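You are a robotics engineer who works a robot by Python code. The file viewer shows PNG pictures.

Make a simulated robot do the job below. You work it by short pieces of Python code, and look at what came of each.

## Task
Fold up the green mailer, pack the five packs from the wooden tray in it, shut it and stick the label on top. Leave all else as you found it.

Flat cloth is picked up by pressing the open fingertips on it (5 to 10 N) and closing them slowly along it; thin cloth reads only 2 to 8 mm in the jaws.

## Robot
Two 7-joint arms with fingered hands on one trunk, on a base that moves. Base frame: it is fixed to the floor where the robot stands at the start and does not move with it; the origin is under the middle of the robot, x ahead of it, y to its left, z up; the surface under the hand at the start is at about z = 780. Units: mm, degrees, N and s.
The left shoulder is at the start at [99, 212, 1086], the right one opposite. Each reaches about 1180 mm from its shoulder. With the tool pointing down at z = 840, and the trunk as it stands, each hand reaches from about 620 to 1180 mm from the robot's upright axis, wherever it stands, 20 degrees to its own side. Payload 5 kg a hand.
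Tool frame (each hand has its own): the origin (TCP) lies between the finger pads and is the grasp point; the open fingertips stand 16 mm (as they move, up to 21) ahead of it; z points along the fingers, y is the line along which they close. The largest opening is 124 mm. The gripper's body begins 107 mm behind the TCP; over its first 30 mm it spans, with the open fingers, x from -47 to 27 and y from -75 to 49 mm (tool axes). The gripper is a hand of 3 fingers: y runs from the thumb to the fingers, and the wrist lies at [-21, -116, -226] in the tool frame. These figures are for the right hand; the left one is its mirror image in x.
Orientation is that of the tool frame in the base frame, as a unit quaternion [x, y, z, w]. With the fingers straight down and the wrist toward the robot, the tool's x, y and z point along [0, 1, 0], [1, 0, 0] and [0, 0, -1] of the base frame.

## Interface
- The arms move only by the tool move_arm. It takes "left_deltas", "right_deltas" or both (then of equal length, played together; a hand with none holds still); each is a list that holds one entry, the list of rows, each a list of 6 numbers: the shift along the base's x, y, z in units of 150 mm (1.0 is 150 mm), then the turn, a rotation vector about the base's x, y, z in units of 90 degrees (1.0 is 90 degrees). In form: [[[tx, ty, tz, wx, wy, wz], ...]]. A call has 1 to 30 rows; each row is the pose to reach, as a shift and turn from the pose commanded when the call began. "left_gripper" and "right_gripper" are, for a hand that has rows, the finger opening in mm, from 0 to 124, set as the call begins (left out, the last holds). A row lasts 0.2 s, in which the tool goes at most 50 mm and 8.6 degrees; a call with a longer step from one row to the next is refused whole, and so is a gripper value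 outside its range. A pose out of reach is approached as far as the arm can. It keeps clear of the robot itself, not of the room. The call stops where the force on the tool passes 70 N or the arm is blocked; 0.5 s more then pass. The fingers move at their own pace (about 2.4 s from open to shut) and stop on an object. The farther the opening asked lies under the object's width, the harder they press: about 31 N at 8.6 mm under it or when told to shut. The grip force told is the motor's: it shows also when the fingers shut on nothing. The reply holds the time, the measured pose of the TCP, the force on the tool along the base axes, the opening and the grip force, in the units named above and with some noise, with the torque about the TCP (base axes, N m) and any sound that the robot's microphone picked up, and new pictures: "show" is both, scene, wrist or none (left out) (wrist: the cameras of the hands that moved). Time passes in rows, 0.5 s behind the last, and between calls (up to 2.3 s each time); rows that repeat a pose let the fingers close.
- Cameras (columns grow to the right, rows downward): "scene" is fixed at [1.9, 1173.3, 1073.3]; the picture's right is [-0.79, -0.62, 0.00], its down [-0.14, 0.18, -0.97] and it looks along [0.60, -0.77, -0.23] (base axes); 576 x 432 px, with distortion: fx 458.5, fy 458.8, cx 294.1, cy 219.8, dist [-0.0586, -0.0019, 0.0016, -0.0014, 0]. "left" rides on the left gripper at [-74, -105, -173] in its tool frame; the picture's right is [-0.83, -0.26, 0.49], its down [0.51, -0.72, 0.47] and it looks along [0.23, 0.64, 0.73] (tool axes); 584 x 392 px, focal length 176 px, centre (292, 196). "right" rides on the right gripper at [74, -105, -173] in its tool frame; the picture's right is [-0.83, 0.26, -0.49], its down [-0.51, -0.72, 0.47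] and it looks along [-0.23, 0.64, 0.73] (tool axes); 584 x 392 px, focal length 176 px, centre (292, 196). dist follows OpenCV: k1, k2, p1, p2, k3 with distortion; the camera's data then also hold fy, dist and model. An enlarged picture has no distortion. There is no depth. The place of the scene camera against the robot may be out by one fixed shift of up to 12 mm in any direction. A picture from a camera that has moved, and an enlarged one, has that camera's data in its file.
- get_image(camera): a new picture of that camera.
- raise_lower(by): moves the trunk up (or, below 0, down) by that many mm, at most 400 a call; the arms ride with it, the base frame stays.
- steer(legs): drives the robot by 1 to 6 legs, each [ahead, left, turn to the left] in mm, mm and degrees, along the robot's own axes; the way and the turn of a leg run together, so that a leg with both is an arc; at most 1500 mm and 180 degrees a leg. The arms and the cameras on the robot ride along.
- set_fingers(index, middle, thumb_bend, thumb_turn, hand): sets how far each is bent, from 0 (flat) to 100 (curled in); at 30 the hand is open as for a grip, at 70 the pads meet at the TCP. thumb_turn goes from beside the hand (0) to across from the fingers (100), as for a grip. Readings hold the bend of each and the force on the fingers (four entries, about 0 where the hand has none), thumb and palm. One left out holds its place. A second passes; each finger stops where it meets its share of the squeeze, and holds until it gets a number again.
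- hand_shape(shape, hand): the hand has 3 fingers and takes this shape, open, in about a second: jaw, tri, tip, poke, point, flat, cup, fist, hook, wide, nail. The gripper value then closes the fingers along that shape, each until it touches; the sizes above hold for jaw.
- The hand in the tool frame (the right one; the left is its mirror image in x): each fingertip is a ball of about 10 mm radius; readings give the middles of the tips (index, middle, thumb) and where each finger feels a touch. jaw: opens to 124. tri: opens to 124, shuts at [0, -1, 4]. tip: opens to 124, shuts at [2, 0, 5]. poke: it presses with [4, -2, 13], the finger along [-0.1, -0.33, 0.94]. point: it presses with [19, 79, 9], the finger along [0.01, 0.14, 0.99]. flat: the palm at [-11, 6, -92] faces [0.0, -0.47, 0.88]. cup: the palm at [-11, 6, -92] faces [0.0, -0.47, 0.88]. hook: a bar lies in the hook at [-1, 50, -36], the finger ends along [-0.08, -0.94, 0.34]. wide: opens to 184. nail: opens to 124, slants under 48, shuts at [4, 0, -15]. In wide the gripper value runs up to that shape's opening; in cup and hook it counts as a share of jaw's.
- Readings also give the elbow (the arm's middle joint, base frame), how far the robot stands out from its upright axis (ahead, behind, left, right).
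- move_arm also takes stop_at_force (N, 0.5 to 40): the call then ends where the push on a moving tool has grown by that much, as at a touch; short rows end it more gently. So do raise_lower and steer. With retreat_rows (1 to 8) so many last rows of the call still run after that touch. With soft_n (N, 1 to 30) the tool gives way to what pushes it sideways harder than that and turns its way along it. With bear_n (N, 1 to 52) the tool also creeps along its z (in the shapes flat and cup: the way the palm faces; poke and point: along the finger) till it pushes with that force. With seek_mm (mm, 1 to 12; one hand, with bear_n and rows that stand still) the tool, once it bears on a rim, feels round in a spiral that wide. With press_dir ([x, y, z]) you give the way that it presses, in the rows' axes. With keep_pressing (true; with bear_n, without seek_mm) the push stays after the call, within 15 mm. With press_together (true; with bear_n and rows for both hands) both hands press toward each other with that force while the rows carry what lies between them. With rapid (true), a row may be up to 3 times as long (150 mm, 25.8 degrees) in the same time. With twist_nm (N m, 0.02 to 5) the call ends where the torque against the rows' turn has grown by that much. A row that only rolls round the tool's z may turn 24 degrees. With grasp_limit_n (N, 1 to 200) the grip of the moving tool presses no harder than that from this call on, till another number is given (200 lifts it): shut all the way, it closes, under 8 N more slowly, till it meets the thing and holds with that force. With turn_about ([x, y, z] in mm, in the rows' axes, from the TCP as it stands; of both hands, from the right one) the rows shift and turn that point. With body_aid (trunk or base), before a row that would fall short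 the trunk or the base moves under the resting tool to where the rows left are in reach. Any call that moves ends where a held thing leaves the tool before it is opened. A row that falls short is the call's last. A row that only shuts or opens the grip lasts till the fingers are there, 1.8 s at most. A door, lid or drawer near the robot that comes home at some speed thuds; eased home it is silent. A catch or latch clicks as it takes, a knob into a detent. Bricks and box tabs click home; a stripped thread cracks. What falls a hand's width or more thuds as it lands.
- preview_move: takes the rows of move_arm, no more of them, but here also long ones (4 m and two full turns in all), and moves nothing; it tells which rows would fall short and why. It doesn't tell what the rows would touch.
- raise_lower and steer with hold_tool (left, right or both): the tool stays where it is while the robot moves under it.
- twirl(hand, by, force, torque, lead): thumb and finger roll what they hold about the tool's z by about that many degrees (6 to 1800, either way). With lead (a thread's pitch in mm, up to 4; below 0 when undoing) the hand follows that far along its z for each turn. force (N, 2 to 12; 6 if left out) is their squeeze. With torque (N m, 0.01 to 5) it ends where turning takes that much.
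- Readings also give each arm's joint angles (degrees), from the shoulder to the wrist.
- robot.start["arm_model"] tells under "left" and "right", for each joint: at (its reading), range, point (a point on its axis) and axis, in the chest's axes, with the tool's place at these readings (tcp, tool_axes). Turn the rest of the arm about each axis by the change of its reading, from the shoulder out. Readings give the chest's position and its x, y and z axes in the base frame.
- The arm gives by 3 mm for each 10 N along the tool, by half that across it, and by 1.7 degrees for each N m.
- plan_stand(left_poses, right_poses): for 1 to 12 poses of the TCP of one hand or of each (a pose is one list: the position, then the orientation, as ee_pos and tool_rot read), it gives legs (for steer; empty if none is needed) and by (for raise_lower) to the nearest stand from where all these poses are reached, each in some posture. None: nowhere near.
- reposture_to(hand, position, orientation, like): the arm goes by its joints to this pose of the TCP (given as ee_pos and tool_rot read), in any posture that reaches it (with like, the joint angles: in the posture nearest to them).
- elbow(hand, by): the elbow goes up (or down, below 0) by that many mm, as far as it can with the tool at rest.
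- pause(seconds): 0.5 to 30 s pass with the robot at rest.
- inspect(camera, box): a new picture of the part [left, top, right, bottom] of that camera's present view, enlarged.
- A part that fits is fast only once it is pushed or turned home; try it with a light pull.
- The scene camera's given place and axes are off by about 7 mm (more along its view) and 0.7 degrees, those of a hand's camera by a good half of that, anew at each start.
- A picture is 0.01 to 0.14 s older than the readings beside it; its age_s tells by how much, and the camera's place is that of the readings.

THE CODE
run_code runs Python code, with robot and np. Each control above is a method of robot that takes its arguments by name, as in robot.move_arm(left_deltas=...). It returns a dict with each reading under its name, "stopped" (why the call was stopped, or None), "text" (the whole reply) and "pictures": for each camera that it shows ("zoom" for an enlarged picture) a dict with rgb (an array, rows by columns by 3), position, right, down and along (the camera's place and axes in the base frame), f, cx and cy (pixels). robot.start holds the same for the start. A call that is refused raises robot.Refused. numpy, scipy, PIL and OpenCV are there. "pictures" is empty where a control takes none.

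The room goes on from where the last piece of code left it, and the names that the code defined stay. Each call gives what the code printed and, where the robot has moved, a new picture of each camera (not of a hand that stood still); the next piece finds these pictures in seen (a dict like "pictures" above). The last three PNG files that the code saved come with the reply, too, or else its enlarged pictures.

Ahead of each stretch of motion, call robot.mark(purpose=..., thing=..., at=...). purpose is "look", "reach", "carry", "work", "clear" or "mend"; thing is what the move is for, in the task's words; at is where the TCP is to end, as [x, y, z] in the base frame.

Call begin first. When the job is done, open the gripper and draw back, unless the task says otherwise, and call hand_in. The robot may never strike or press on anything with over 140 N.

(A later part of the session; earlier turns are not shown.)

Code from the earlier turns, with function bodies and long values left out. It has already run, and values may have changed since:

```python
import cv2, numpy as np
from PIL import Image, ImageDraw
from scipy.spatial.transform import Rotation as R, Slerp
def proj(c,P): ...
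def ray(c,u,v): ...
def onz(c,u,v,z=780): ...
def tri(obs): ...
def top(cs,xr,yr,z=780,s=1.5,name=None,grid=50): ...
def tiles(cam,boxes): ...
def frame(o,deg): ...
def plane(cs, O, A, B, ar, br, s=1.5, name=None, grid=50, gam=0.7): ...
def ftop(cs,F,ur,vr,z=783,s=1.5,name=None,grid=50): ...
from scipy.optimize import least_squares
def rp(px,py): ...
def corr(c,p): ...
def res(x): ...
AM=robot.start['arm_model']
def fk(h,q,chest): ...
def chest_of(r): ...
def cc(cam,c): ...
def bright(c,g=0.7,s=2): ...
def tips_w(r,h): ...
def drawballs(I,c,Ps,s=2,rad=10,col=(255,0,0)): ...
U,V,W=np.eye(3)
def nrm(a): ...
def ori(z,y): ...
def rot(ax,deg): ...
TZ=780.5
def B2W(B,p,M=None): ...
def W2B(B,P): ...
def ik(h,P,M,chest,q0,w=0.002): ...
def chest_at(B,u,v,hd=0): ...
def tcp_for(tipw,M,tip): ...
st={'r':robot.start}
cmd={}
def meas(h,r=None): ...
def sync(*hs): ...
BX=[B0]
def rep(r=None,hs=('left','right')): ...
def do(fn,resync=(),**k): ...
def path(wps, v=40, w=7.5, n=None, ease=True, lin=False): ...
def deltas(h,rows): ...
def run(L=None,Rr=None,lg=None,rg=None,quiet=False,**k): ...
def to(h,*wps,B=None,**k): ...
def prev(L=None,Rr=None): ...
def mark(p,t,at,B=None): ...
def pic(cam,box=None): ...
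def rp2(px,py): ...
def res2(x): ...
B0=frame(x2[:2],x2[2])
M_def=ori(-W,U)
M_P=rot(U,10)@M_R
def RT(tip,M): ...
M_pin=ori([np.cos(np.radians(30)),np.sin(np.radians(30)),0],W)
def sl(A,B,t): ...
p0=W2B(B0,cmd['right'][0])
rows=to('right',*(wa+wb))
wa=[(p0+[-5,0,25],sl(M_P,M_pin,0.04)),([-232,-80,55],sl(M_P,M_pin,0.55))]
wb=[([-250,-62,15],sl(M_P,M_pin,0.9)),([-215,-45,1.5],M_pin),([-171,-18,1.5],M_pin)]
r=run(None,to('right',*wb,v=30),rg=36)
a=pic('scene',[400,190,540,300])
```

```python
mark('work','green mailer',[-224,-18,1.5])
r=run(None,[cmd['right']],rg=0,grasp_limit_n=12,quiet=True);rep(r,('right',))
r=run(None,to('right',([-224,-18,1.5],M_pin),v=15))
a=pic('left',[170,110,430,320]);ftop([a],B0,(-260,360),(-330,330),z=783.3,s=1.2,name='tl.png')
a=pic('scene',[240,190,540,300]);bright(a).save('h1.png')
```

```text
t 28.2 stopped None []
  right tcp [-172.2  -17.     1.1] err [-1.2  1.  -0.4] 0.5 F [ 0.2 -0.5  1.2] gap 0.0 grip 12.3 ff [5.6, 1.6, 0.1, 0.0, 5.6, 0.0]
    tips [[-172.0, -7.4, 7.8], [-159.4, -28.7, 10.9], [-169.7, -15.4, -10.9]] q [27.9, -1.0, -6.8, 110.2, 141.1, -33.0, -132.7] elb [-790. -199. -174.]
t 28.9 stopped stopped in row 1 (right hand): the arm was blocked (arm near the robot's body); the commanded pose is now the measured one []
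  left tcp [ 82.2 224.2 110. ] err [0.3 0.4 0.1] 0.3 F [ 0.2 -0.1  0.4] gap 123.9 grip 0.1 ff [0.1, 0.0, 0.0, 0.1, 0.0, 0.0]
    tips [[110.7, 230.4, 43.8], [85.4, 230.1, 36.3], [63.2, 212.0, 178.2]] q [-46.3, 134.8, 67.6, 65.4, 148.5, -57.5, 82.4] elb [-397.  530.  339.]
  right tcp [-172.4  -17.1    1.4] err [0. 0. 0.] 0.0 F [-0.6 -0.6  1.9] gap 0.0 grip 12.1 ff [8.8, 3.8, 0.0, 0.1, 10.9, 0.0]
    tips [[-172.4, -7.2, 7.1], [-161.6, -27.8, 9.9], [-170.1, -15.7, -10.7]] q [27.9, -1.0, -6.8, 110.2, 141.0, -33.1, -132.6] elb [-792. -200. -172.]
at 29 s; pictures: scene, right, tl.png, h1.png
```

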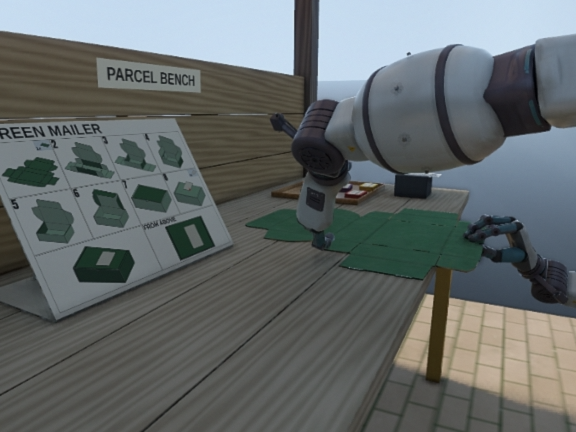

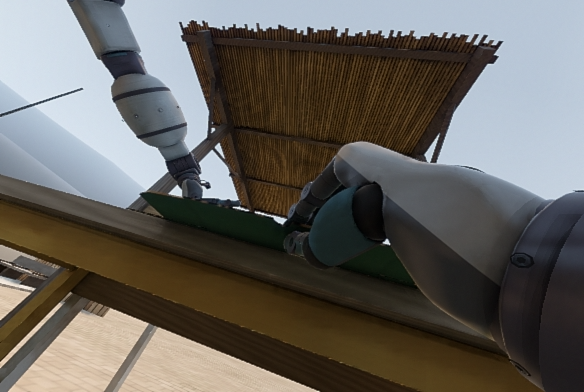

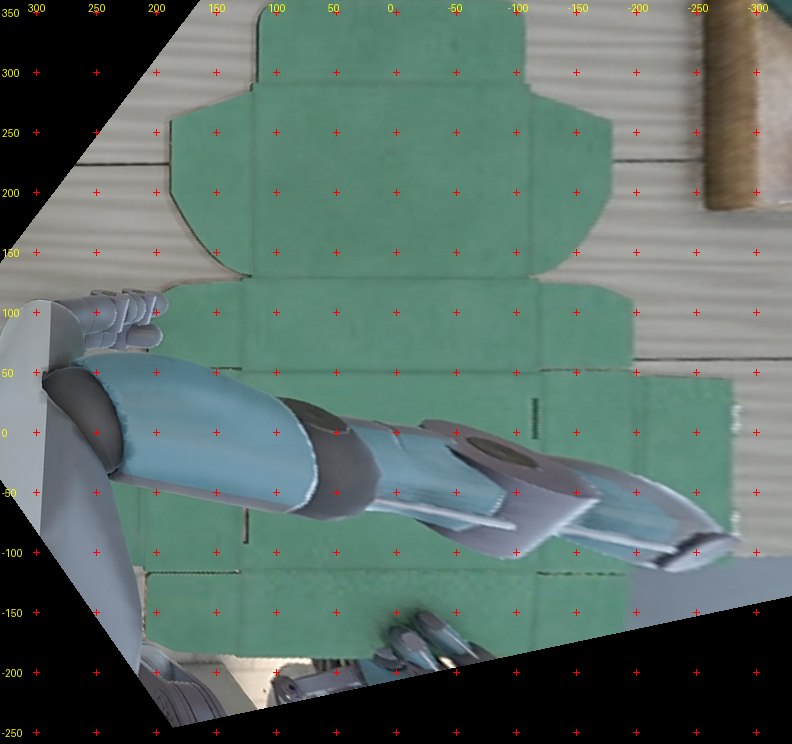

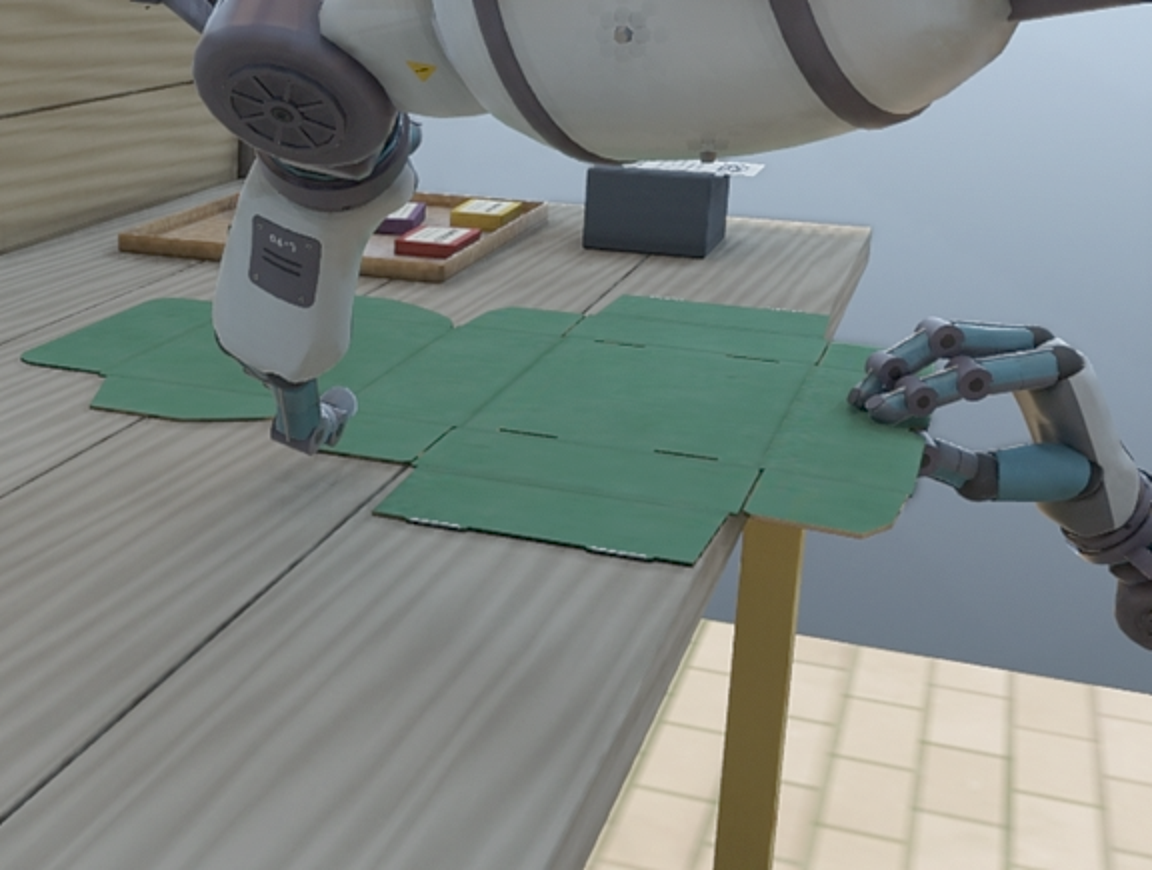

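```python
r=do(robot.elbow,hand='right',by=90);rep(r,('right',))
EDGE=-114.5
def about(p,M,c,ax,deg):
    Q=rot(ax,deg);c=np.asarray(c,float);return (c+Q@(np.asarray(p,float)-c),Q@M)
pull=to('right',([-224,-18,1.5],M_pin),v=15)
tilt=[B2W(B0,*about([-224,-18,1.5],M_pin,[EDGE,0,0],V,-a)) for a in (2,6,10,14,17,19)]
prev(None,pull+tilt)
```

```text
t 29.4 stopped None []
  right tcp [-172.4  -17.     1.4] err [0.  0.1 0. ] 0.2 F [-0.5 -1.2  1.8] gap 0.0 grip 12.1 ff [8.9, 3.8, 0.1, 0.0, 10.8, 0.1]
    tips [[-172.3, -7.1, 7.1], [-161.6, -27.7, 9.9], [-170.1, -15.6, -10.7]] q [27.9, -1.0, -6.8, 110.2, 141.0, -33.1, -132.6] elb [-792. -200. -172.]
every row is in reach
right fingertips at the last pose, as now bent (base frame): [[257.0, 140.0, 751.0], [271.0, 121.0, 757.0], [267.0, 133.0, 735.0]]
at 29 s; pictures: scene, right
```

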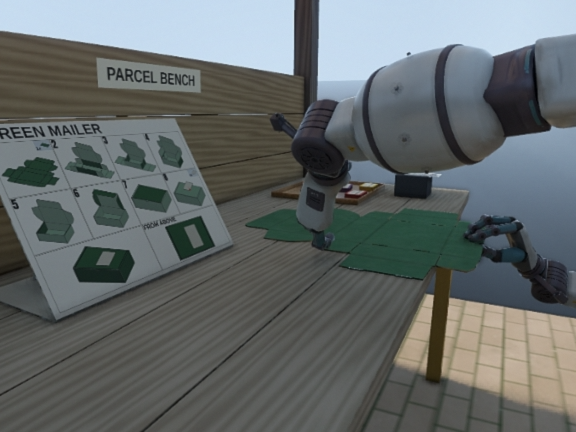

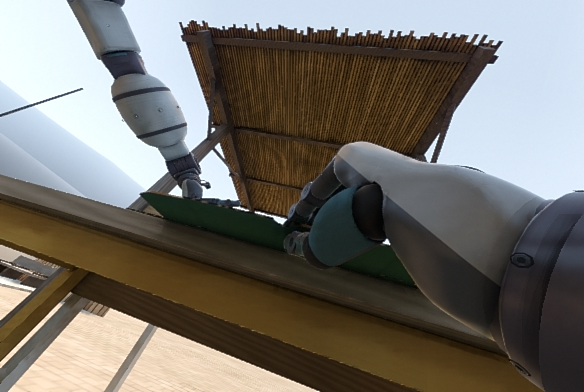

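```python
print(st['r']['text'])
def swivel(h,P,M,chest,q0,step=10,n=12):
    out=[]
    rg=np.array(AM[h]['range'],float)
    p,Rt,pts=fk(h,q0,chest);S=pts[1];Wr=pts[5];E=pts[3]
    for sgn in (1,-1):
        q=np.array(q0,float)
        for i in range(0 if sgn>0 else 1,n):
            Et=S+rot(Wr-S,sgn*i*step)@(E-S)
            def f(q):
                p,Rt,pts=fk(h,q,chest)
                return np.r_[p-P,200*R.from_matrix(Rt@M.T).as_rotvec(),0.05*(pts[3]-Et)]
            s=least_squares(f,np.clip(q,rg[:,0]+.1,rg[:,1]-.1),bounds=(rg[:,0],rg[:,1]),max_nfev=50);q=s.x
            out.append((sgn*i*step,q.round(),W2B(BX[0],fk(h,q,chest)[2][3]).round(),round(np.linalg.norm(s.fun[:6]),1)))
    for o in sorted(out,key=lambda o:o[0]): print(*o)
swivel('right',*cmd['right'],chest_of(st['r']),st['r']['right_joint angles'],n=7)
```

```text
time_s: 29.4
left_ee_pos: [495.7, 435.7, 890.6]
left_tool_rot: [-0.002, 0.756, -0.63, 0.176]
left_force: [0.4, 0.7, -0.4]
left_wrist_torque: [-0.03, 0.02, 0.0]
left_finger_gap: 123.9
left_finger_force: 0.0
left_shape: jaw
left_bend: [30.0, 30.0, 30.0, 97.0]
left_finger forces: [0.0, 0.1, 0.0, 0.1, 0.1, 0.1]
left_fingertips: [[-10.0, 71.5, 4.5], [16.4, 72.0, 4.9], [0.4, -71.8, 1.5]]
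left_joint angles: [-46.3, 134.8, 67.6, 65.4, 148.5, -57.5, 82.3]
left_elbow: [-42.0, 620.9, 1119.8]
right_ee_pos: [304.6, 141.7, 781.9]
right_tool_rot: [0.277, 0.651, 0.65, 0.277]
right_force: [-0.2, -1.3, 1.8]
right_wrist_torque: [0.07, -0.01, 0.01]
right_finger_gap: 0.0
right_finger_force: 12.1
right_shape: jaw
right_bend: [70.0, 70.0, 69.0, 100.0]
right_finger forces: [8.9, 3.8, 0.1, 0.0, 10.8, 0.1]
right_fingertips: [[8.5, 5.7, 5.0], [-14.7, 8.5, 3.9], [0.0, -12.1, 2.7]]
right_touch: [[8.4, -0.4, 4.8], [-14.8, -0.2, 5.2], [0.0, -2.4, 2.5]]
right_joint angles: [27.9, -1.0, -6.8, 110.2, 141.0, -33.1, -132.6]
right_elbow: [-255.6, -180.6, 608.2]
right hand out of reach, approached as far as the arm can: row 1
trunk travel left (down, up): [-275.0, 289.0]
robot x, y, heading: [-363.4, 0.0, 13.5]
stands out: [988.0, 297.0, 615.0, 279.0]
chest position: [-284.6, 17.5, 1097.2]
chest axes: [[0.7851, 0.1888, -0.5899], [-0.2338, 0.9723, 0.0001], [0.5736, 0.1379, 0.8075]]
stops so far: 1
-60 [  30.    9.  -15.  111.  164.  -28. -151.] [-776. -280. -170.] 1.8
-50 [  30.    9.  -15.  111.  164.  -28. -151.] [-776. -279. -170.] 1.5
-40 [  30.    9.  -15.  111.  164.  -28. -151.] [-776. -278. -170.] 1.1
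-30 [  30.    9.  -15.  110.  164.  -28. -151.] [-777. -277. -170.] 0.7
-20 [  30.    9.  -15.  110.  164.  -28. -151.] [-777. -276. -170.] 0.3
-10 [  29.    7.  -13.  110.  159.  -29. -147.] [-781. -260. -172.] 0.0
0 [  28.   -1.   -7.  110.  141.  -33. -133.] [-793. -199. -174.] 0.0
10 [  27.   -9.   -1.  110.  128.  -39. -123.] [-796. -137. -168.] 0.0
20 [  28.  -17.    5.  110.  117.  -46. -116.] [-792.  -77. -154.] 0.0
30 [  28.  -23.   10.  110.  111.  -52. -112.] [-782.  -31. -139.] 0.0
40 [  28.  -23.   10.  110.  111.  -52. -112.] [-782.  -31. -139.] 0.1
50 [  28.  -23.   10.  110.  111.  -52. -112.] [-782.  -31. -139.] 0.1
60 [  29.  -23.   11.  110.  111.  -52. -112.] [-782.  -31. -139.] 0.2
at 29 s; pictures: none, as the robot has not moved
```

```python
mark('work','green mailer',[-225,-17,1.5])
r=do(robot.steer,resync=('left','right'),legs=[[-53,0,0]],hold_tool='left');rep(r);print(r['robot x, y, heading'])
a=pic('left',[170,110,430,320]);ftop([a],B0,(-260,360),(-330,330),z=783.3,s=1.2,name='tl.png')
p,M=W2B(B0,cmd['right'][0]),B0[1].T@cmd['right'][1]
tilt=[B2W(B0,*about(p,M,[EDGE,0,0],V,-a)) for a in (2,6,10,14,17,19)]
prev(None,tilt)
```

```text
t 32.4 stopped stopped in leg 1: the robot was blocked (the scanner: something stands in the base's way); the commanded pose is now the measured one []
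  left tcp [ 83.  224.3 110. ] err [0. 0. 0.] 0.0 F [-0.  -0.2  1.8] gap 123.9 grip 0.2 ff [0.0, 0.0, 0.1, 0.0, 0.1, 0.0]
    tips [[111.4, 230.5, 43.8], [86.1, 230.2, 36.3], [63.9, 212.2, 178.2]] q [-47.8, 138.6, 68.6, 58.0, 149.9, -60.6, 80.4] elb [-407.  504.  332.]
  right tcp [-198.4  -16.8    0.7] err [0. 0. 0.] 0.0 F [-0.8 -0.7  1.1] gap 0.0 grip 11.4 ff [8.0, 3.5, 0.0, 0.1, 11.2, 0.1]
    tips [[-198.8, -6.7, 8.1], [-186.5, -27.5, 8.7], [-196.1, -15.4, -11.4]] q [27.9, -1.0, -6.8, 110.2, 141.0, -33.0, -132.6] elb [-818. -198. -168.]
[-393.1, -7.9, 13.6]
every row is in reach
right fingertips at the last pose, as now bent (base frame): [[279.0, 146.0, 761.0], [294.0, 128.0, 765.0], [289.0, 139.0, 743.0]]
at 32 s; pictures: scene, right, tl.png
```

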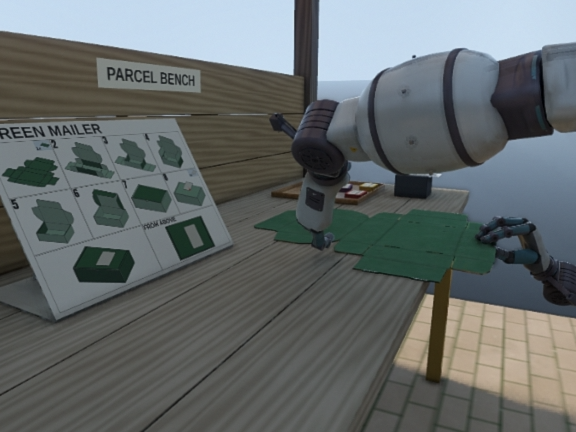

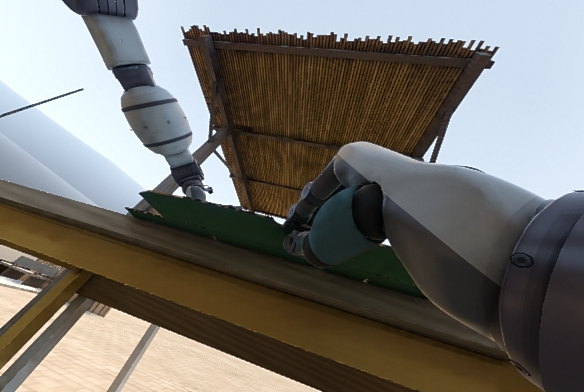

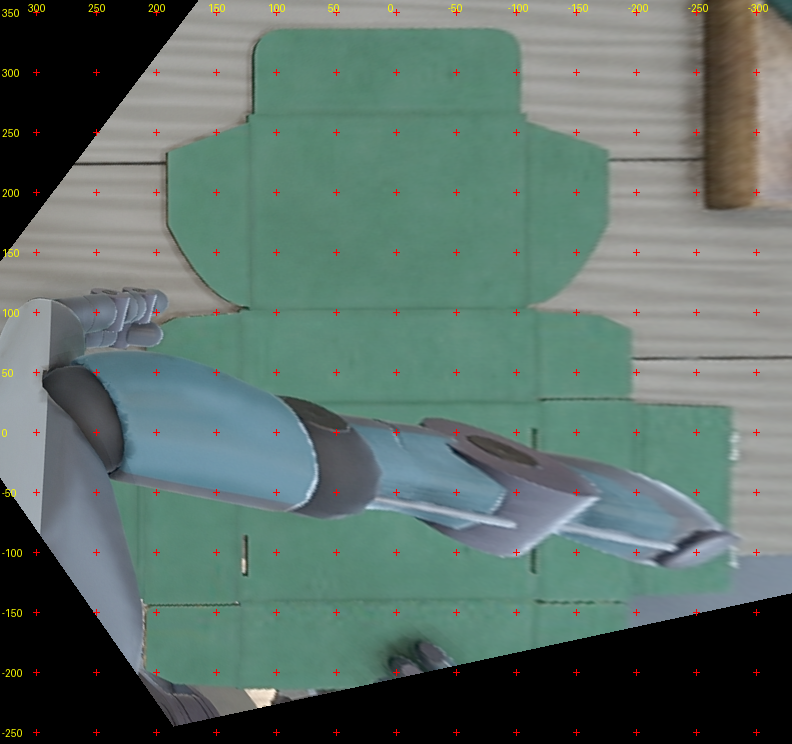

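```python
mark('work','green mailer',W2B(B0,tilt[-1][0]))
r=run(None,tilt)
a=pic('scene',[240,160,540,320]);bright(a).save('h1.png')
```

```text
t 34.5 stopped None []
  left tcp [ 82.7 224.1 110.2] err [-0.3 -0.2  0.2] 0.0 F [-0.4  0.1 -0.3] gap 123.9 grip 0.1 ff [0.0, 0.0, 0.0, 0.1, 0.1, 0.1]
    tips [[111.2, 230.3, 44.0], [85.9, 230.0, 36.5], [63.7, 211.9, 178.4]] q [-47.8, 138.6, 68.6, 58.0, 149.9, -60.6, 80.4] elb [-407.  504.  332.]
  right tcp [-193.7  -16.3  -26.2] err [0.4 0.5 0.5] 0.6 F [-1.6  0.4  1.5] gap 0.0 grip 11.7 ff [10.1, 3.3, 0.1, 0.0, 11.7, 0.0]
    tips [[-196.5, -6.2, -19.4], [-184.8, -28.3, -14.6], [-188.3, -14.3, -36.4]] q [33.7, -2.0, -5.3, 94.0, 152.9, -59.3, -152.3] elb [-771. -190. -172.]
at 34 s; pictures: scene, right, h1.png
```

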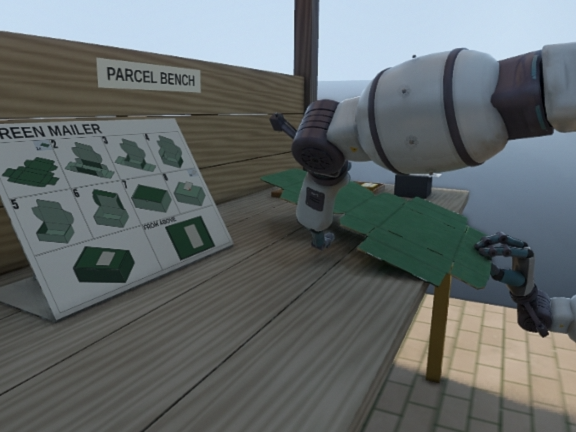

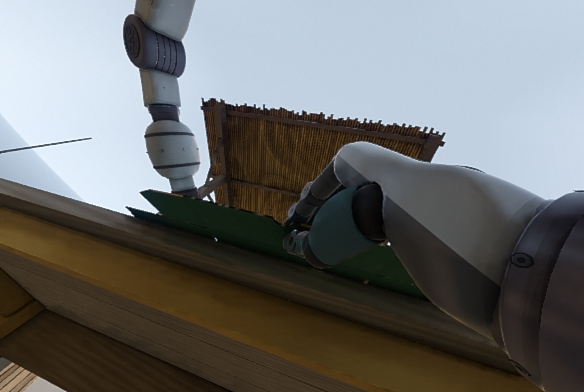

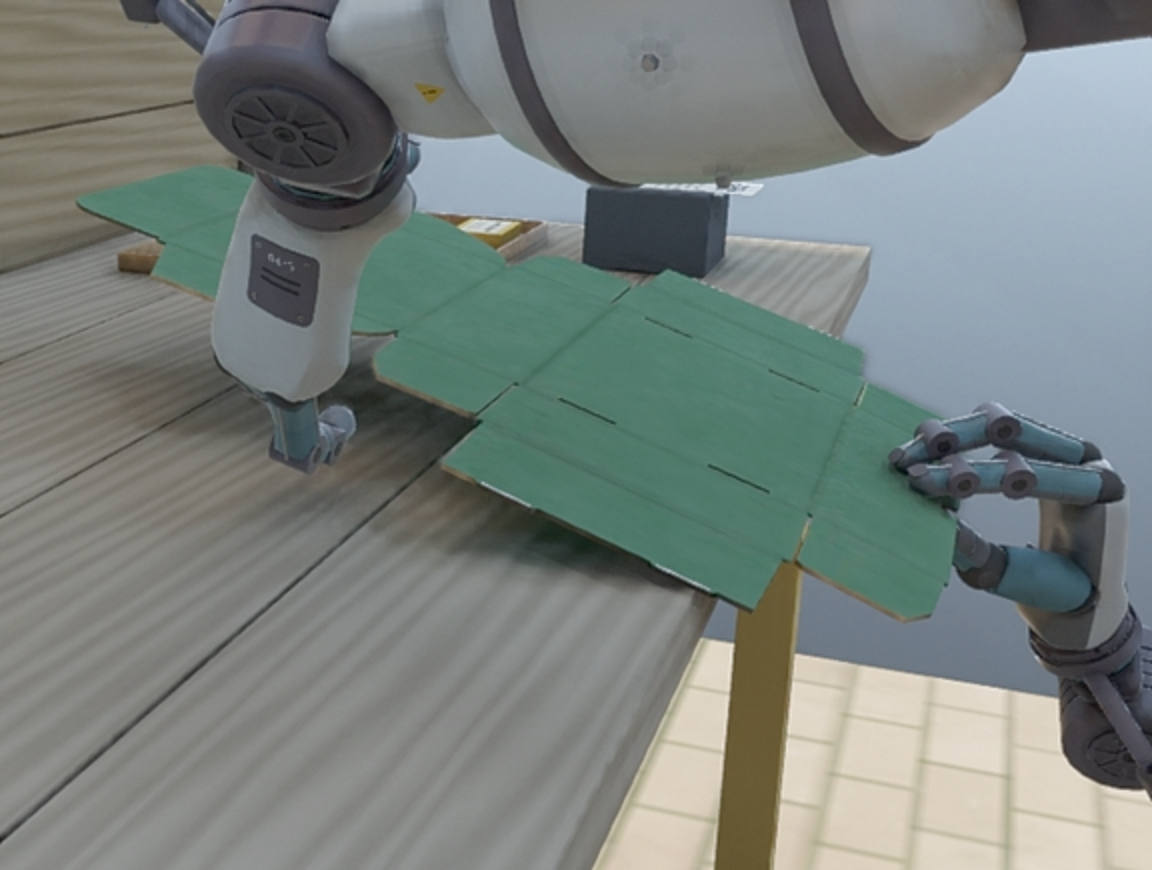

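```python
HA,HB=83.7,127.8
def _m(poly,sa=1,sb=1): return [(a*sa,b*sb) for a,b in poly]
PAN={'base':(None,None,[(-HA,-HB),(-HA,HB),(HA,HB),(HA,-HB)])}
earp=[(86.5,124.5),(86.5,200),(90,204.2),(144.3,204.2),(156.5,180),(159.5,124.5)]
for n,sa in (('b',1),('f',-1)):
    PAN[n+'w']=('base',((HA*sa,0),(0,-sa)),_m([(HA,-125.5),(162,-125.5),(162,125.5),(HA,125.5)],sa))
    for s,sb in (('L',1),('R',-1)): PAN[n+'e'+s]=(n+'w',((0,124.5*sb),(sb,0)),_m(earp,sa,sb))
PAN['lid']=('bw',((162,0),(0,-1)),[(162,-117.4),(327,-117.4),(327,117.4),(162,117.4)])
PAN['tuck']=('lid',((327,0),(0,-1)),[(327,-112.5),(380,-112.5),(393.7,-106.7),(399.5,-93),(399.5,93),(393.7,106.7),(380,112.5),(327,112.5)])
for s,sb in (('L',1),('R',-1)):
    PAN['d'+s]=('lid',((0,116.5*sb),(sb,0)),_m([(164,116.5),(166,130),(172,142),(185,156),(205,170),(233.2,185.6),(295.3,185.6),(320,116.5)],1,sb))
    PAN['o'+s]=('base',((0,HB*sb),(sb,0)),_m([(-85.4,HB),(-85.4,206.5),(85.4,206.5),(85.4,HB)],1,sb))
    PAN['s'+s]=('o'+s,((0,206.5*sb),(sb,0)),_m([(-81.5,206.5),(-81.5,213),(81.5,213),(81.5,206.5)],1,sb))
    PAN['i'+s]=('s'+s,((0,213*sb),(sb,0)),_m([(-81.5,213),(-78.5,288.7),(-60,288.7),(-58,292),(-31,292),(-29,288.7),(29,288.7),(31,292),(58,292),(60,288.7),(78.5,288.7),(81.5,213)],1,sb))
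def boxT(S):
    # S: du,dv,yaw (in B0), tilt about the bench edge, crease angles
    T=np.eye(4);T[:3,:3]=rot(W,S.get('yaw',0)+1e-9);T[:3,3]=[S.get('du',0),S.get('dv',0),S.get('dw',0)]
    Q=np.eye(4);Q[:3,:3]=rot(V,-S.get('tilt',0)+1e-9);c=np.array([EDGE,0,0]);Q[:3,3]=c-Q[:3,:3]@c
    G=np.eye(4);G[:3,:3]=B0[1];G[:3,3]=B0[0]+[0,0,TZ]
    Ts={'base':G@Q@T}
    for n,(par,hg,poly) in PAN.items():
        if par is None: continue
        c=np.array([*hg[0],1.4]);Hh=np.eye(4);Hh[:3,:3]=rot([*hg[1],0],S.get(n,0)+1e-9);Hh[:3,3]=c-Hh[:3,:3]@c
        Ts[n]=Ts[par]@Hh
    return Ts
def bpt(S,n,a,b,z=1.4,Ts=None):
    T=(Ts or boxT(S))[n];return T[:3,:3]@np.array([a,b,z])+T[:3,3]
def overlay(c,S,name,s=2,only=None,g=0.7,z=1.4,tips=True):
    I=bright(c,g,s);d=ImageDraw.Draw(I);Ts=boxT(S)
    for n,(par,hg,poly) in PAN.items():
        if only and n not in only: continue
        uv=(proj(c,np.array([bpt(S,n,a,b,z,Ts) for a,b in poly+poly[:1]]))+0.5)*s
        if not np.isnan(uv).any(): d.line([tuple(x) for x in uv],fill=(255,60,255),width=1)
    I.save(name)
def fitbox(S,keys,pts,s=2):
    # pts: (cam, panel, a, b, px, py) in the s-times picture
    def f(x):
        S2=dict(S,**dict(zip(keys,x)));Ts=boxT(S2)
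        return np.r_[np.concatenate([((proj(c,bpt(S2,n,a,b,1.4,Ts))+0.5)*s-[px,py])*np.linalg.norm(bpt(S2,n,a,b,1.4,Ts)-c['position'])/c['f']/s for c,n,a,b,px,py in pts]),0.002*(x-x0)]
    x0=np.array([S.get(k,0.) for k in keys],float);so=least_squares(f,x0)
    print({k:round(v,1) for k,v in zip(keys,so.x)},'res mm',so.fun[:-len(keys)].round(1))
    return dict(S,**dict(zip(keys,so.x)))
S=dict(du=-58,dv=0,yaw=0,tilt=17)
S=fitbox(S,['du','dv','yaw','tilt','bw','fw'],[(a,'iL',-78.5,288.7,752,609),(a,'iL',78.5,288.7,443,464),(a,'iR',78.5,-288.7,665,270),(a,'iR',-78.5,-288.7,863,349),(a,'lid',327,117.4,160,241),(a,'dL',295.3,185.6,151,277),(a,'feL',-144.3,204.2,903,619)])
overlay(a,S,'h1.png');b=pic('left',[150,80,450,330]);overlay(b,S,'h2.png')
for aa,bb in ((165,206),(190,110),(190,160),(215,175)): print(W2B(B0,bpt(S,'lid',aa,bb,0)))
```

```text
{'du': np.float64(-58.7), 'dv': np.float64(-2.3), 'yaw': np.float64(0.2), 'tilt': np.float64(17.4), 'bw': np.float64(-2.5), 'fw': np.float64(-5.4)} res mm [ 0.7 -0.4 -0.5  0.6  0.6 -0.7  0.5 -0.5 -1.5 -0.1  0.7 -0.1 -0.1 -0.1]
[ 96.4 204.3  62.5]
[120.8 108.3  69.1]
[120.7 158.3  69. ]
[144.8 173.4  75.4]
at 34 s; pictures: h1.png, h2.png
```

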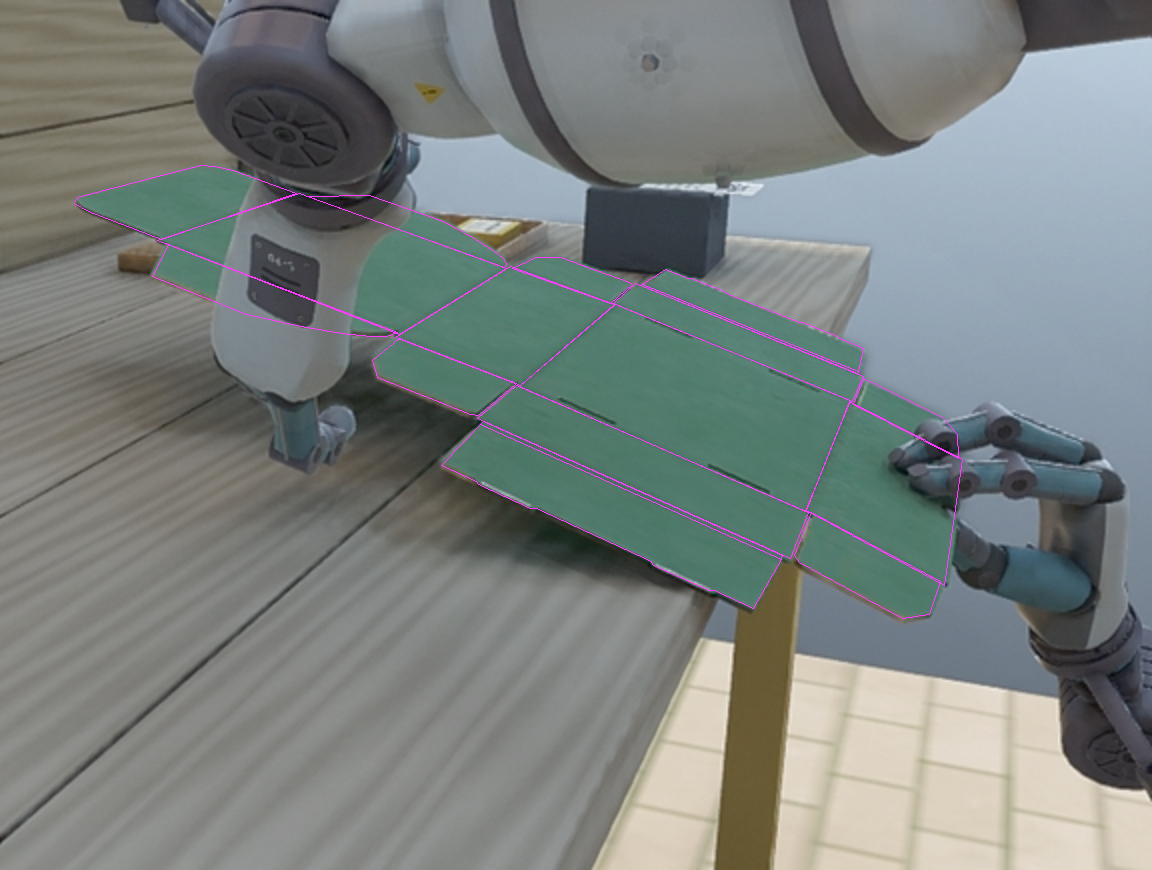

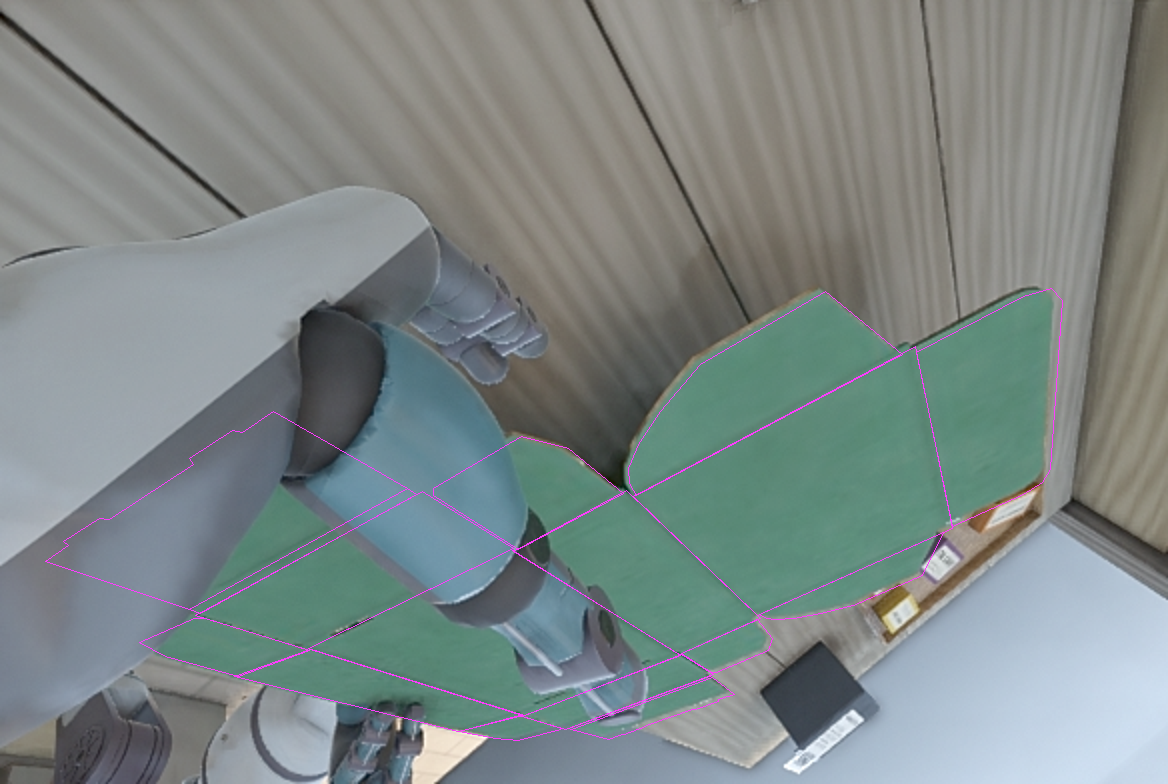

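```python
L70=np.array([4,44.4,5])
M_up2=rot(V,-15)@ori([0,-1,-0.05],[0,0,-1])
mark('reach','green mailer lid',tcp_for([135,110,49],M_up2,L70))
rows=to('left',(tcp_for([128,205,46],M_up2,L70),M_up2),(tcp_for([135,110,49],M_up2,L70),M_up2),v=22)
r=run([cmd['left']]*2+rows,None,lg=70)
pR0,MR0=p,M
mark('work','green mailer',about(pR0,MR0,[EDGE,0,0],V,-13)[0])
r=run(None,[B2W(B0,*about(pR0,MR0,[EDGE,0,0],V,-t)) for t in (17.5,15,13)])
a=pic('scene',[240,160,540,320]);overlay(a,dict(S,tilt=13,bw=0,fw=0),'h1.png')
```

```text
t 37.6 stopped None ['left hand out of reach, approached as far as the arm can: row 6 (row 6: joint 2 at its end (1 is at the shoulder); short by 20.0 mm and 0.0 degrees)']
  left tcp [124.8 201.9  91.2] err [-2.5 89.2 -1.9] 0.3 F [-0.3  0.5 -0.5] gap 69.3 grip 0.0 ff [0.1, 0.0, 0.0, 0.0, 0.1, 0.1]
    tips [[144.4, 199.2, 50.1], [122.5, 198.5, 43.5], [112.7, 195.5, 135.1]] q [-59.5, 146.7, 88.6, 41.0, 142.0, -70.5, 77.8] elb [-365.  444.  259.]
  right tcp [-193.3  -15.9  -25.7] err [0.8 0.9 1. ] 0.3 F [-0.3 -0.7  1.8] gap 0.0 grip 11.5 ff [9.7, 3.6, 0.1, 0.0, 11.5, 0.1]
    tips [[-196.1, -5.8, -18.8], [-184.3, -27.9, -14.1], [-188.0, -13.8, -35.9]] q [33.7, -1.9, -5.4, 94.5, 152.9, -58.8, -151.9] elb [-772. -191. -174.]
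t 38.6 stopped None []
  left tcp [124.7 202.   91. ] err [-2.6 89.2 -2.1] 0.3 F [-0.1  0.1  0.3] gap 69.3 grip 0.2 ff [0.0, 0.0, 0.0, 0.0, 0.0, 0.0]
    tips [[144.3, 199.2, 49.9], [122.4, 198.5, 43.3], [112.6, 195.5, 134.9]] q [-59.9, 146.9, 88.6, 40.5, 142.1, -70.5, 77.5] elb [-367.  445.  260.]
  right tcp [-197.5  -17.6  -17.1] err [-1.1 -0.8  1.1] 0.3 F [-1.3 -0.2  0.6] gap 0.0 grip 12.1 ff [10.0, 3.9, 0.1, 0.0, 12.0, 0.1]
    tips [[-199.6, -7.5, -10.0], [-186.9, -29.6, -6.1], [-193.3, -15.6, -27.8]] q [31.4, -1.0, -6.4, 99.4, 152.0, -50.6, -148.2] elb [-789. -198. -173.]
at 39 s; pictures: scene, right, left, h1.png
```

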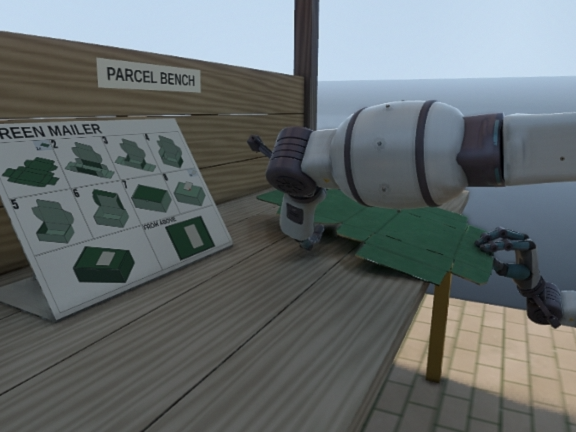

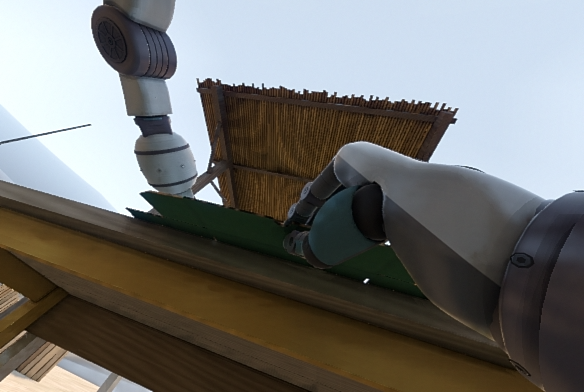

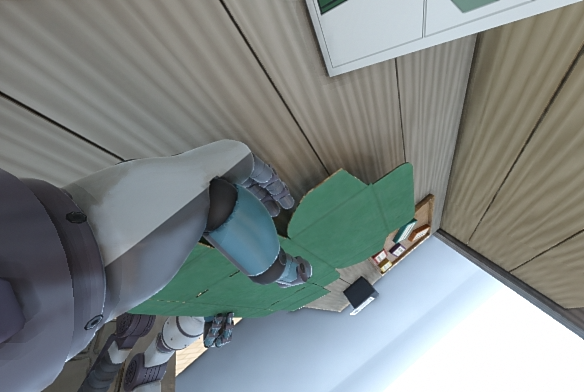

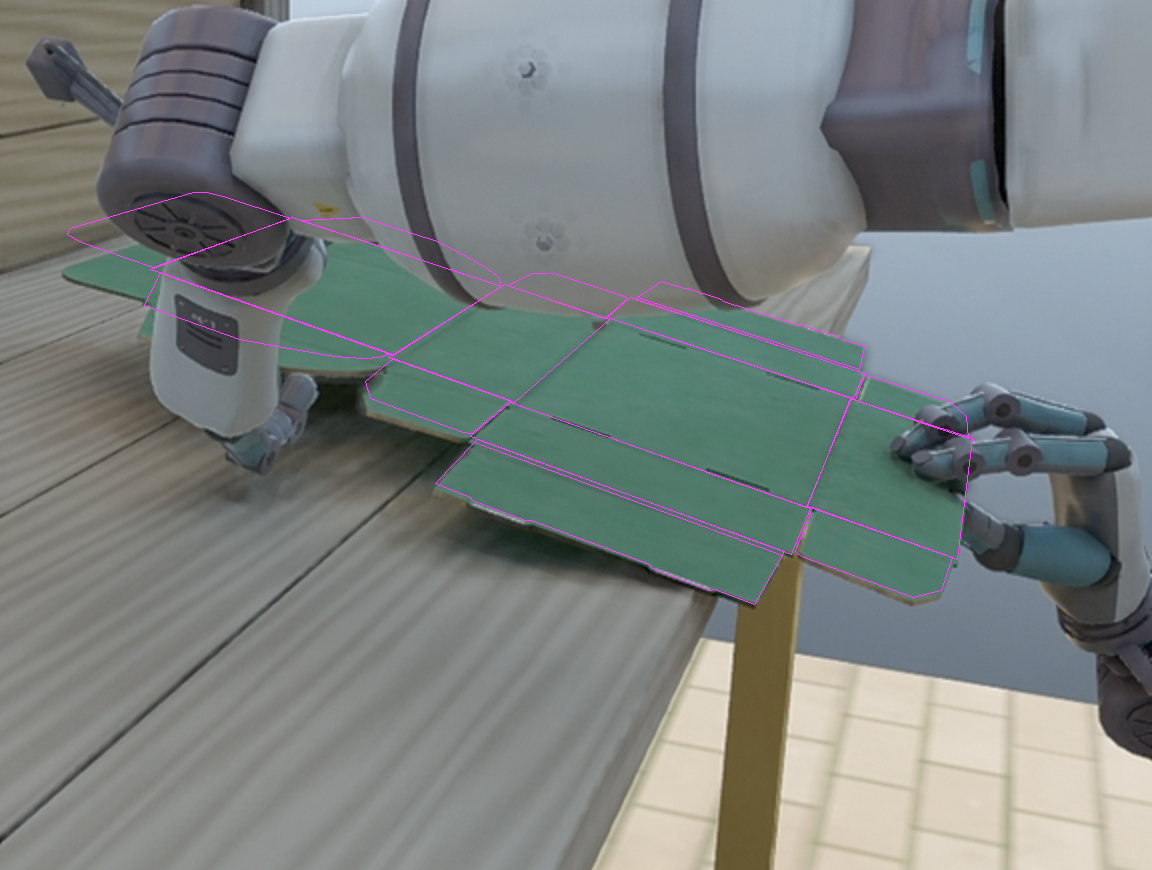

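```python
sync('left')
_run=run
def run(L=None,Rr=None,**k):
    r=_run(L,Rr,**k)
    for h in ('left','right'):
        if h+' hand out of reach' in r['text']: sync(h);r['stopped']=r['stopped'] or 'short'
    return r
ch=chest_of(st['r']);q0=np.array(st['r']['left_joint angles'])
qn=np.array([90,20,-20,70,75,-92,105.])
for pa,Ma in (([0,400,220],M_up2),([-150,480,230],sl(M_up2,M_def,0.4)),([-300,580,200],sl(M_up2,M_def,0.8))):
    qa,e=ik('left',*B2W(B0,pa,Ma),ch,q0);qb,e2=ik('left',*B2W(B0,[20,330,190],M_up2),ch,qn)
    print(qa.round(),round(e,1),qb.round(),round(e2,1))
    for t in np.linspace(0,1,7):
        pp,Rt,pts=fk('left',qa+(qb-qa)*t,ch);print('   ',W2B(B0,pp).round(),W2B(B0,pts[5]).round(),W2B(B0,pts[3]).round())
qb,e=ik('left',*B2W(B0,tcp_for([135,110,49],M_up2,L70),M_up2),ch,qn);print(qb,e)
swivel('left',*B2W(B0,tcp_for([135,110,49],M_up2,L70),M_up2),ch,qb,step=20,n=5)
```

```text
[-51. 123.  90.  59. 141. -81.  81.] 0.0 [  94.   34.  -11.   63.   85. -104.   96.] 0.0
    [  0. 400. 220.] [-54. 619. 337.] [-496.  595.  320.]
    [-93. 626. 315.] [-207.  794.  468.] [-619.  657.  379.]
    [-225.  790.  303.] [-378.  924.  457.] [-734.  689.  339.]
    [-294.  841.  190.] [-459.  977.  329.] [-778.  687.  229.]
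    [-237.  761.   73.] [-388.  931.  189.] [-721.  648.  115.]
    [-96. 574.  63.] [-204.  782.  162.] [-584.  576.   66.]
    [ 20. 330. 190.] [-34. 549. 307.] [-429.  475.  122.]
[-37. 107.  83.  82. 118. -83.  58.] 0.0 [  94.   34.  -11.   63.   85. -104.   96.] 0.0
    [-150.  480.  230.] [-187.  633.  430.] [-622.  662.  352.]
    [-217.  649.  264.] [-307.  779.  463.] [-723.  688.  340.]
    [-283.  752.  222.] [-408.  879.  403.] [-784.  691.  264.]
    [-286.  764.  131.] [-425.  911.  286.] [-776.  671.  162.]
    [-206.  684.   63.] [-336.  863.  188.] [-694.  626.   80.]
    [-81. 528.  79.] [-178.  737.  185.] [-564.  560.   60.]
    [ 20. 330. 190.] [-34. 549. 307.] [-429.  475.  122.]
[-47.  84. 100. 107.  95. -78.  28.] 0.0 [  94.   34.  -11.   63.   85. -104.   96.] 0.0
    [-300.  580.  200.] [-379.  641.  434.] [-801.  693.  311.]
    [-343.  687.  198.] [-449.  755.  419.] [-856.  686.  259.]
    [-362.  741.  142.] [-490.  835.  340.] [-864.  667.  172.]
    [-317.  723.   66.] [-457.  858.  231.] [-811.  636.   81.]
    [-209.  635.   29.] [-338.  813.  157.] [-700.  593.   26.]
    [-78. 493.  71.] [-173.  703.  177.] [-560.  539.   36.]
    [ 20. 330. 190.] [-34. 549. 307.] [-429.  475.  122.]
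[ 98.5  16.3 -19.8  46.7  75.4 -88.5  92.1] 8.70566499685704e-05
-80 [ 107.  -11.   55.   47.   -3. -107.   67.] [-330.  153.  171.] 0.0
-60 [ 102.   -5.   36.   47.   18. -106.   76.] [-339.  189.  135.] 0.0
-40 [  98.    1.   17.   47.   38. -102.   83.] [-348.  235.  113.] 0.0
-20 [ 97.   9.  -1.  47.  57. -96.  89.] [-355.  286.  109.] 0.0
0 [ 99.  16. -20.  47.  75. -89.  92.] [-360.  336.  122.] 0.0
20 [103.  23. -40.  47.  94. -80.  93.] [-363.  379.  152.] 0.0
40 [109.  28. -61.  47. 112. -72.  91.] [-362.  409.  194.] 0.0
60 [117.  30. -83.  47. 132. -65.  86.] [-359.  422.  244.] 0.0
80 [ 126.   29. -106.   47.  154.  -60.   79.] [-352.  419.  295.] 0.0
at 39 s; pictures: none, as the robot has not moved
```

```python
rows=to('left',([60,330,150],M_up2),([-300,560,170],sl(M_up2,M_def,0.6)),v=45)
pv=robot.preview_move(left_deltas=deltas('left',rows));print(pv)
mark('mend','green mailer lid',[-300,560,170])
r=run(rows,None,quiet=True);rep(r,('left',))
swivel('left',*cmd['left'],chest_of(r),r['left_joint angles'],step=15,n=7)
```

```text
{'stopped': None, 'text': 'every row is in reach\nleft fingertips at the last pose, as now bent (base frame): [[82.0, 685.0, 929.0], [68.0, 701.0, 920.0], [9.0, 649.0, 968.0]]', 'every row is in reach': '', 'left fingertips at the last pose, as now bent (base frame)': [[82.0, 685.0, 929.0], [68.0, 701.0, 920.0], [9.0, 649.0, 968.0]], 'pictures': {}}
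t 42.1 stopped None []
  left tcp [-303.   558.8  170.1] err [-3.  -1.2  0.1] 0.6 F [-0.7  0.7  0.1] gap 69.4 grip 0.1 ff [0.1, 0.0, 0.0, 0.1, 0.0, 0.0]
    tips [[-262.3, 562.1, 149.5], [-272.7, 579.9, 139.5], [-343.0, 544.0, 187.1]] q [-37.8, 85.3, 85.8, 102.6, 104.2, -80.9, 40.8] elb [-790.  693.  302.]
-90 [  55.   59.   22.  102.   78. -115.   42.] [-678.  631.   96.] 1.0
-75 [  55.   59.   22.  102.   78. -115.   42.] [-678.  631.   97.] 0.8
-60 [  55.   59.   22.  102.   78. -115.   42.] [-678.  631.   97.] 0.4
-45 [  55.   59.   22.  102.   79. -115.   42.] [-678.  631.   98.] 0.1
-30 [  48.   68.   21.  102.   86. -105.   43.] [-719.  661.  148.] 0.0
-15 [ 33.  78.  26. 102.  95. -93.  43.] [-759.  685.  222.] 0.0
0 [-37.  86.  85. 102. 104. -81.  41.] [-784.  693.  304.] 0.0
15 [-66.  86. 112. 102. 106. -79.  40.] [-788.  693.  321.] 0.1
30 [-66.  85. 112. 102. 106. -79.  40.] [-788.  693.  321.] 0.1
45 [-66.  86. 112. 102. 106. -79.  40.] [-788.  693.  321.] 0.1
60 [-66.  86. 112. 102. 106. -79.  40.] [-787.  693.  321.] 0.1
75 [-66.  86. 112. 102. 106. -79.  40.] [-787.  693.  321.] 0.2
90 [-66.  86. 112. 102. 106. -79.  40.] [-787.  693.  321.] 0.4
at 42 s; pictures: scene, left
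```

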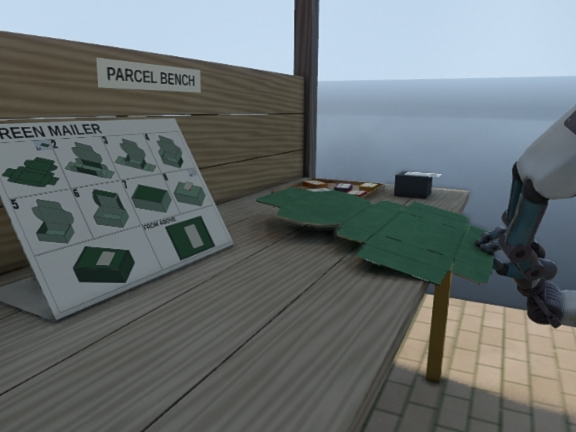

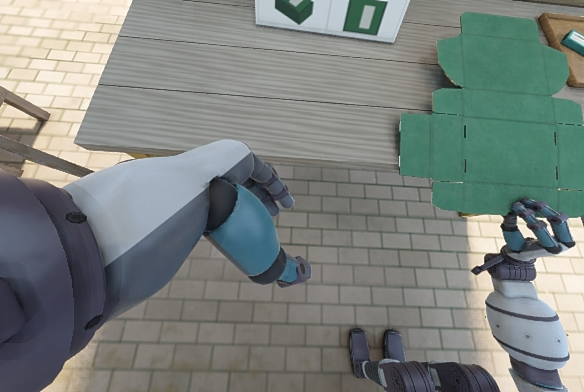

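```python
r=do(robot.elbow,hand='left',by=-150);rep(r,('left',))
rows=to('left',([20,330,150],M_up2),(tcp_for([128,215,46],M_up2,L70),M_up2),v=42)
prev(rows)
if r['left_joint angles'][0]>20:
    mark('reach','green mailer lid',tcp_for([128,215,46],M_up2,L70))
    r=run(rows,[B2W(B0,*about(pR0,MR0,[EDGE,0,0],V,-t)) for t in (14,15.5,17,18,19)])
    prev(to('left',(tcp_for([135,110,49],M_up2,L70),M_up2),v=22))
    a=pic('scene',[240,160,540,320]);overlay(a,S,'h1.png')
```

```text
t 46.3 stopped None []
  left tcp [-302.8  559.1  170.1] err [-2.8 -0.9  0.1] 0.4 F [ 0.1 -0.6  0. ] gap 69.4 grip 0.0 ff [0.0, 0.1, 0.0, 0.1, 0.0, 0.0]
    tips [[-262.3, 562.3, 149.3], [-272.7, 580.1, 139.3], [-342.8, 544.3, 187.4]] q [43.7, 70.6, 22.2, 102.3, 89.0, -101.7, 43.2] elb [-734.  671.  164.]
every row is in reach
left fingertips at the last pose, as now bent (base frame): [[552.0, 440.0, 829.0], [531.0, 435.0, 822.0], [523.0, 429.0, 914.0]]
t 50.0 stopped None []
  left tcp [117.8 217.1  92. ] err [-2.5 -0.7  1.9] 0.2 F [0.  0.5 0.9] gap 69.4 grip 0.2 ff [0.0, 0.1, 0.0, 0.0, 0.0, 0.0]
    tips [[137.7, 214.4, 51.0], [115.8, 213.7, 44.3], [105.5, 210.6, 135.8]] q [100.8, 24.6, -26.0, 42.1, 85.3, -89.4, 85.9] elb [-372.  400.  145.]
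  right tcp [-193.9  -18.1  -25.2] err [ 0.2 -1.3  1.5] 0.2 F [0.6 0.1 1.6] gap 0.0 grip 12.4 ff [9.1, 4.2, 0.0, 0.1, 11.4, 0.1]
    tips [[-196.7, -8.0, -18.3], [-185.3, -28.1, -13.3], [-188.6, -16.0, -35.4]] q [33.5, -2.4, -5.0, 94.0, 152.6, -59.3, -151.7] elb [-770. -186. -172.]
every row is in reach
left fingertips at the last pose, as now bent (base frame): [[583.0, 340.0, 832.0], [562.0, 334.0, 825.0], [554.0, 329.0, 917.0]]
at 50 s; pictures: scene, right, left, h1.png
```

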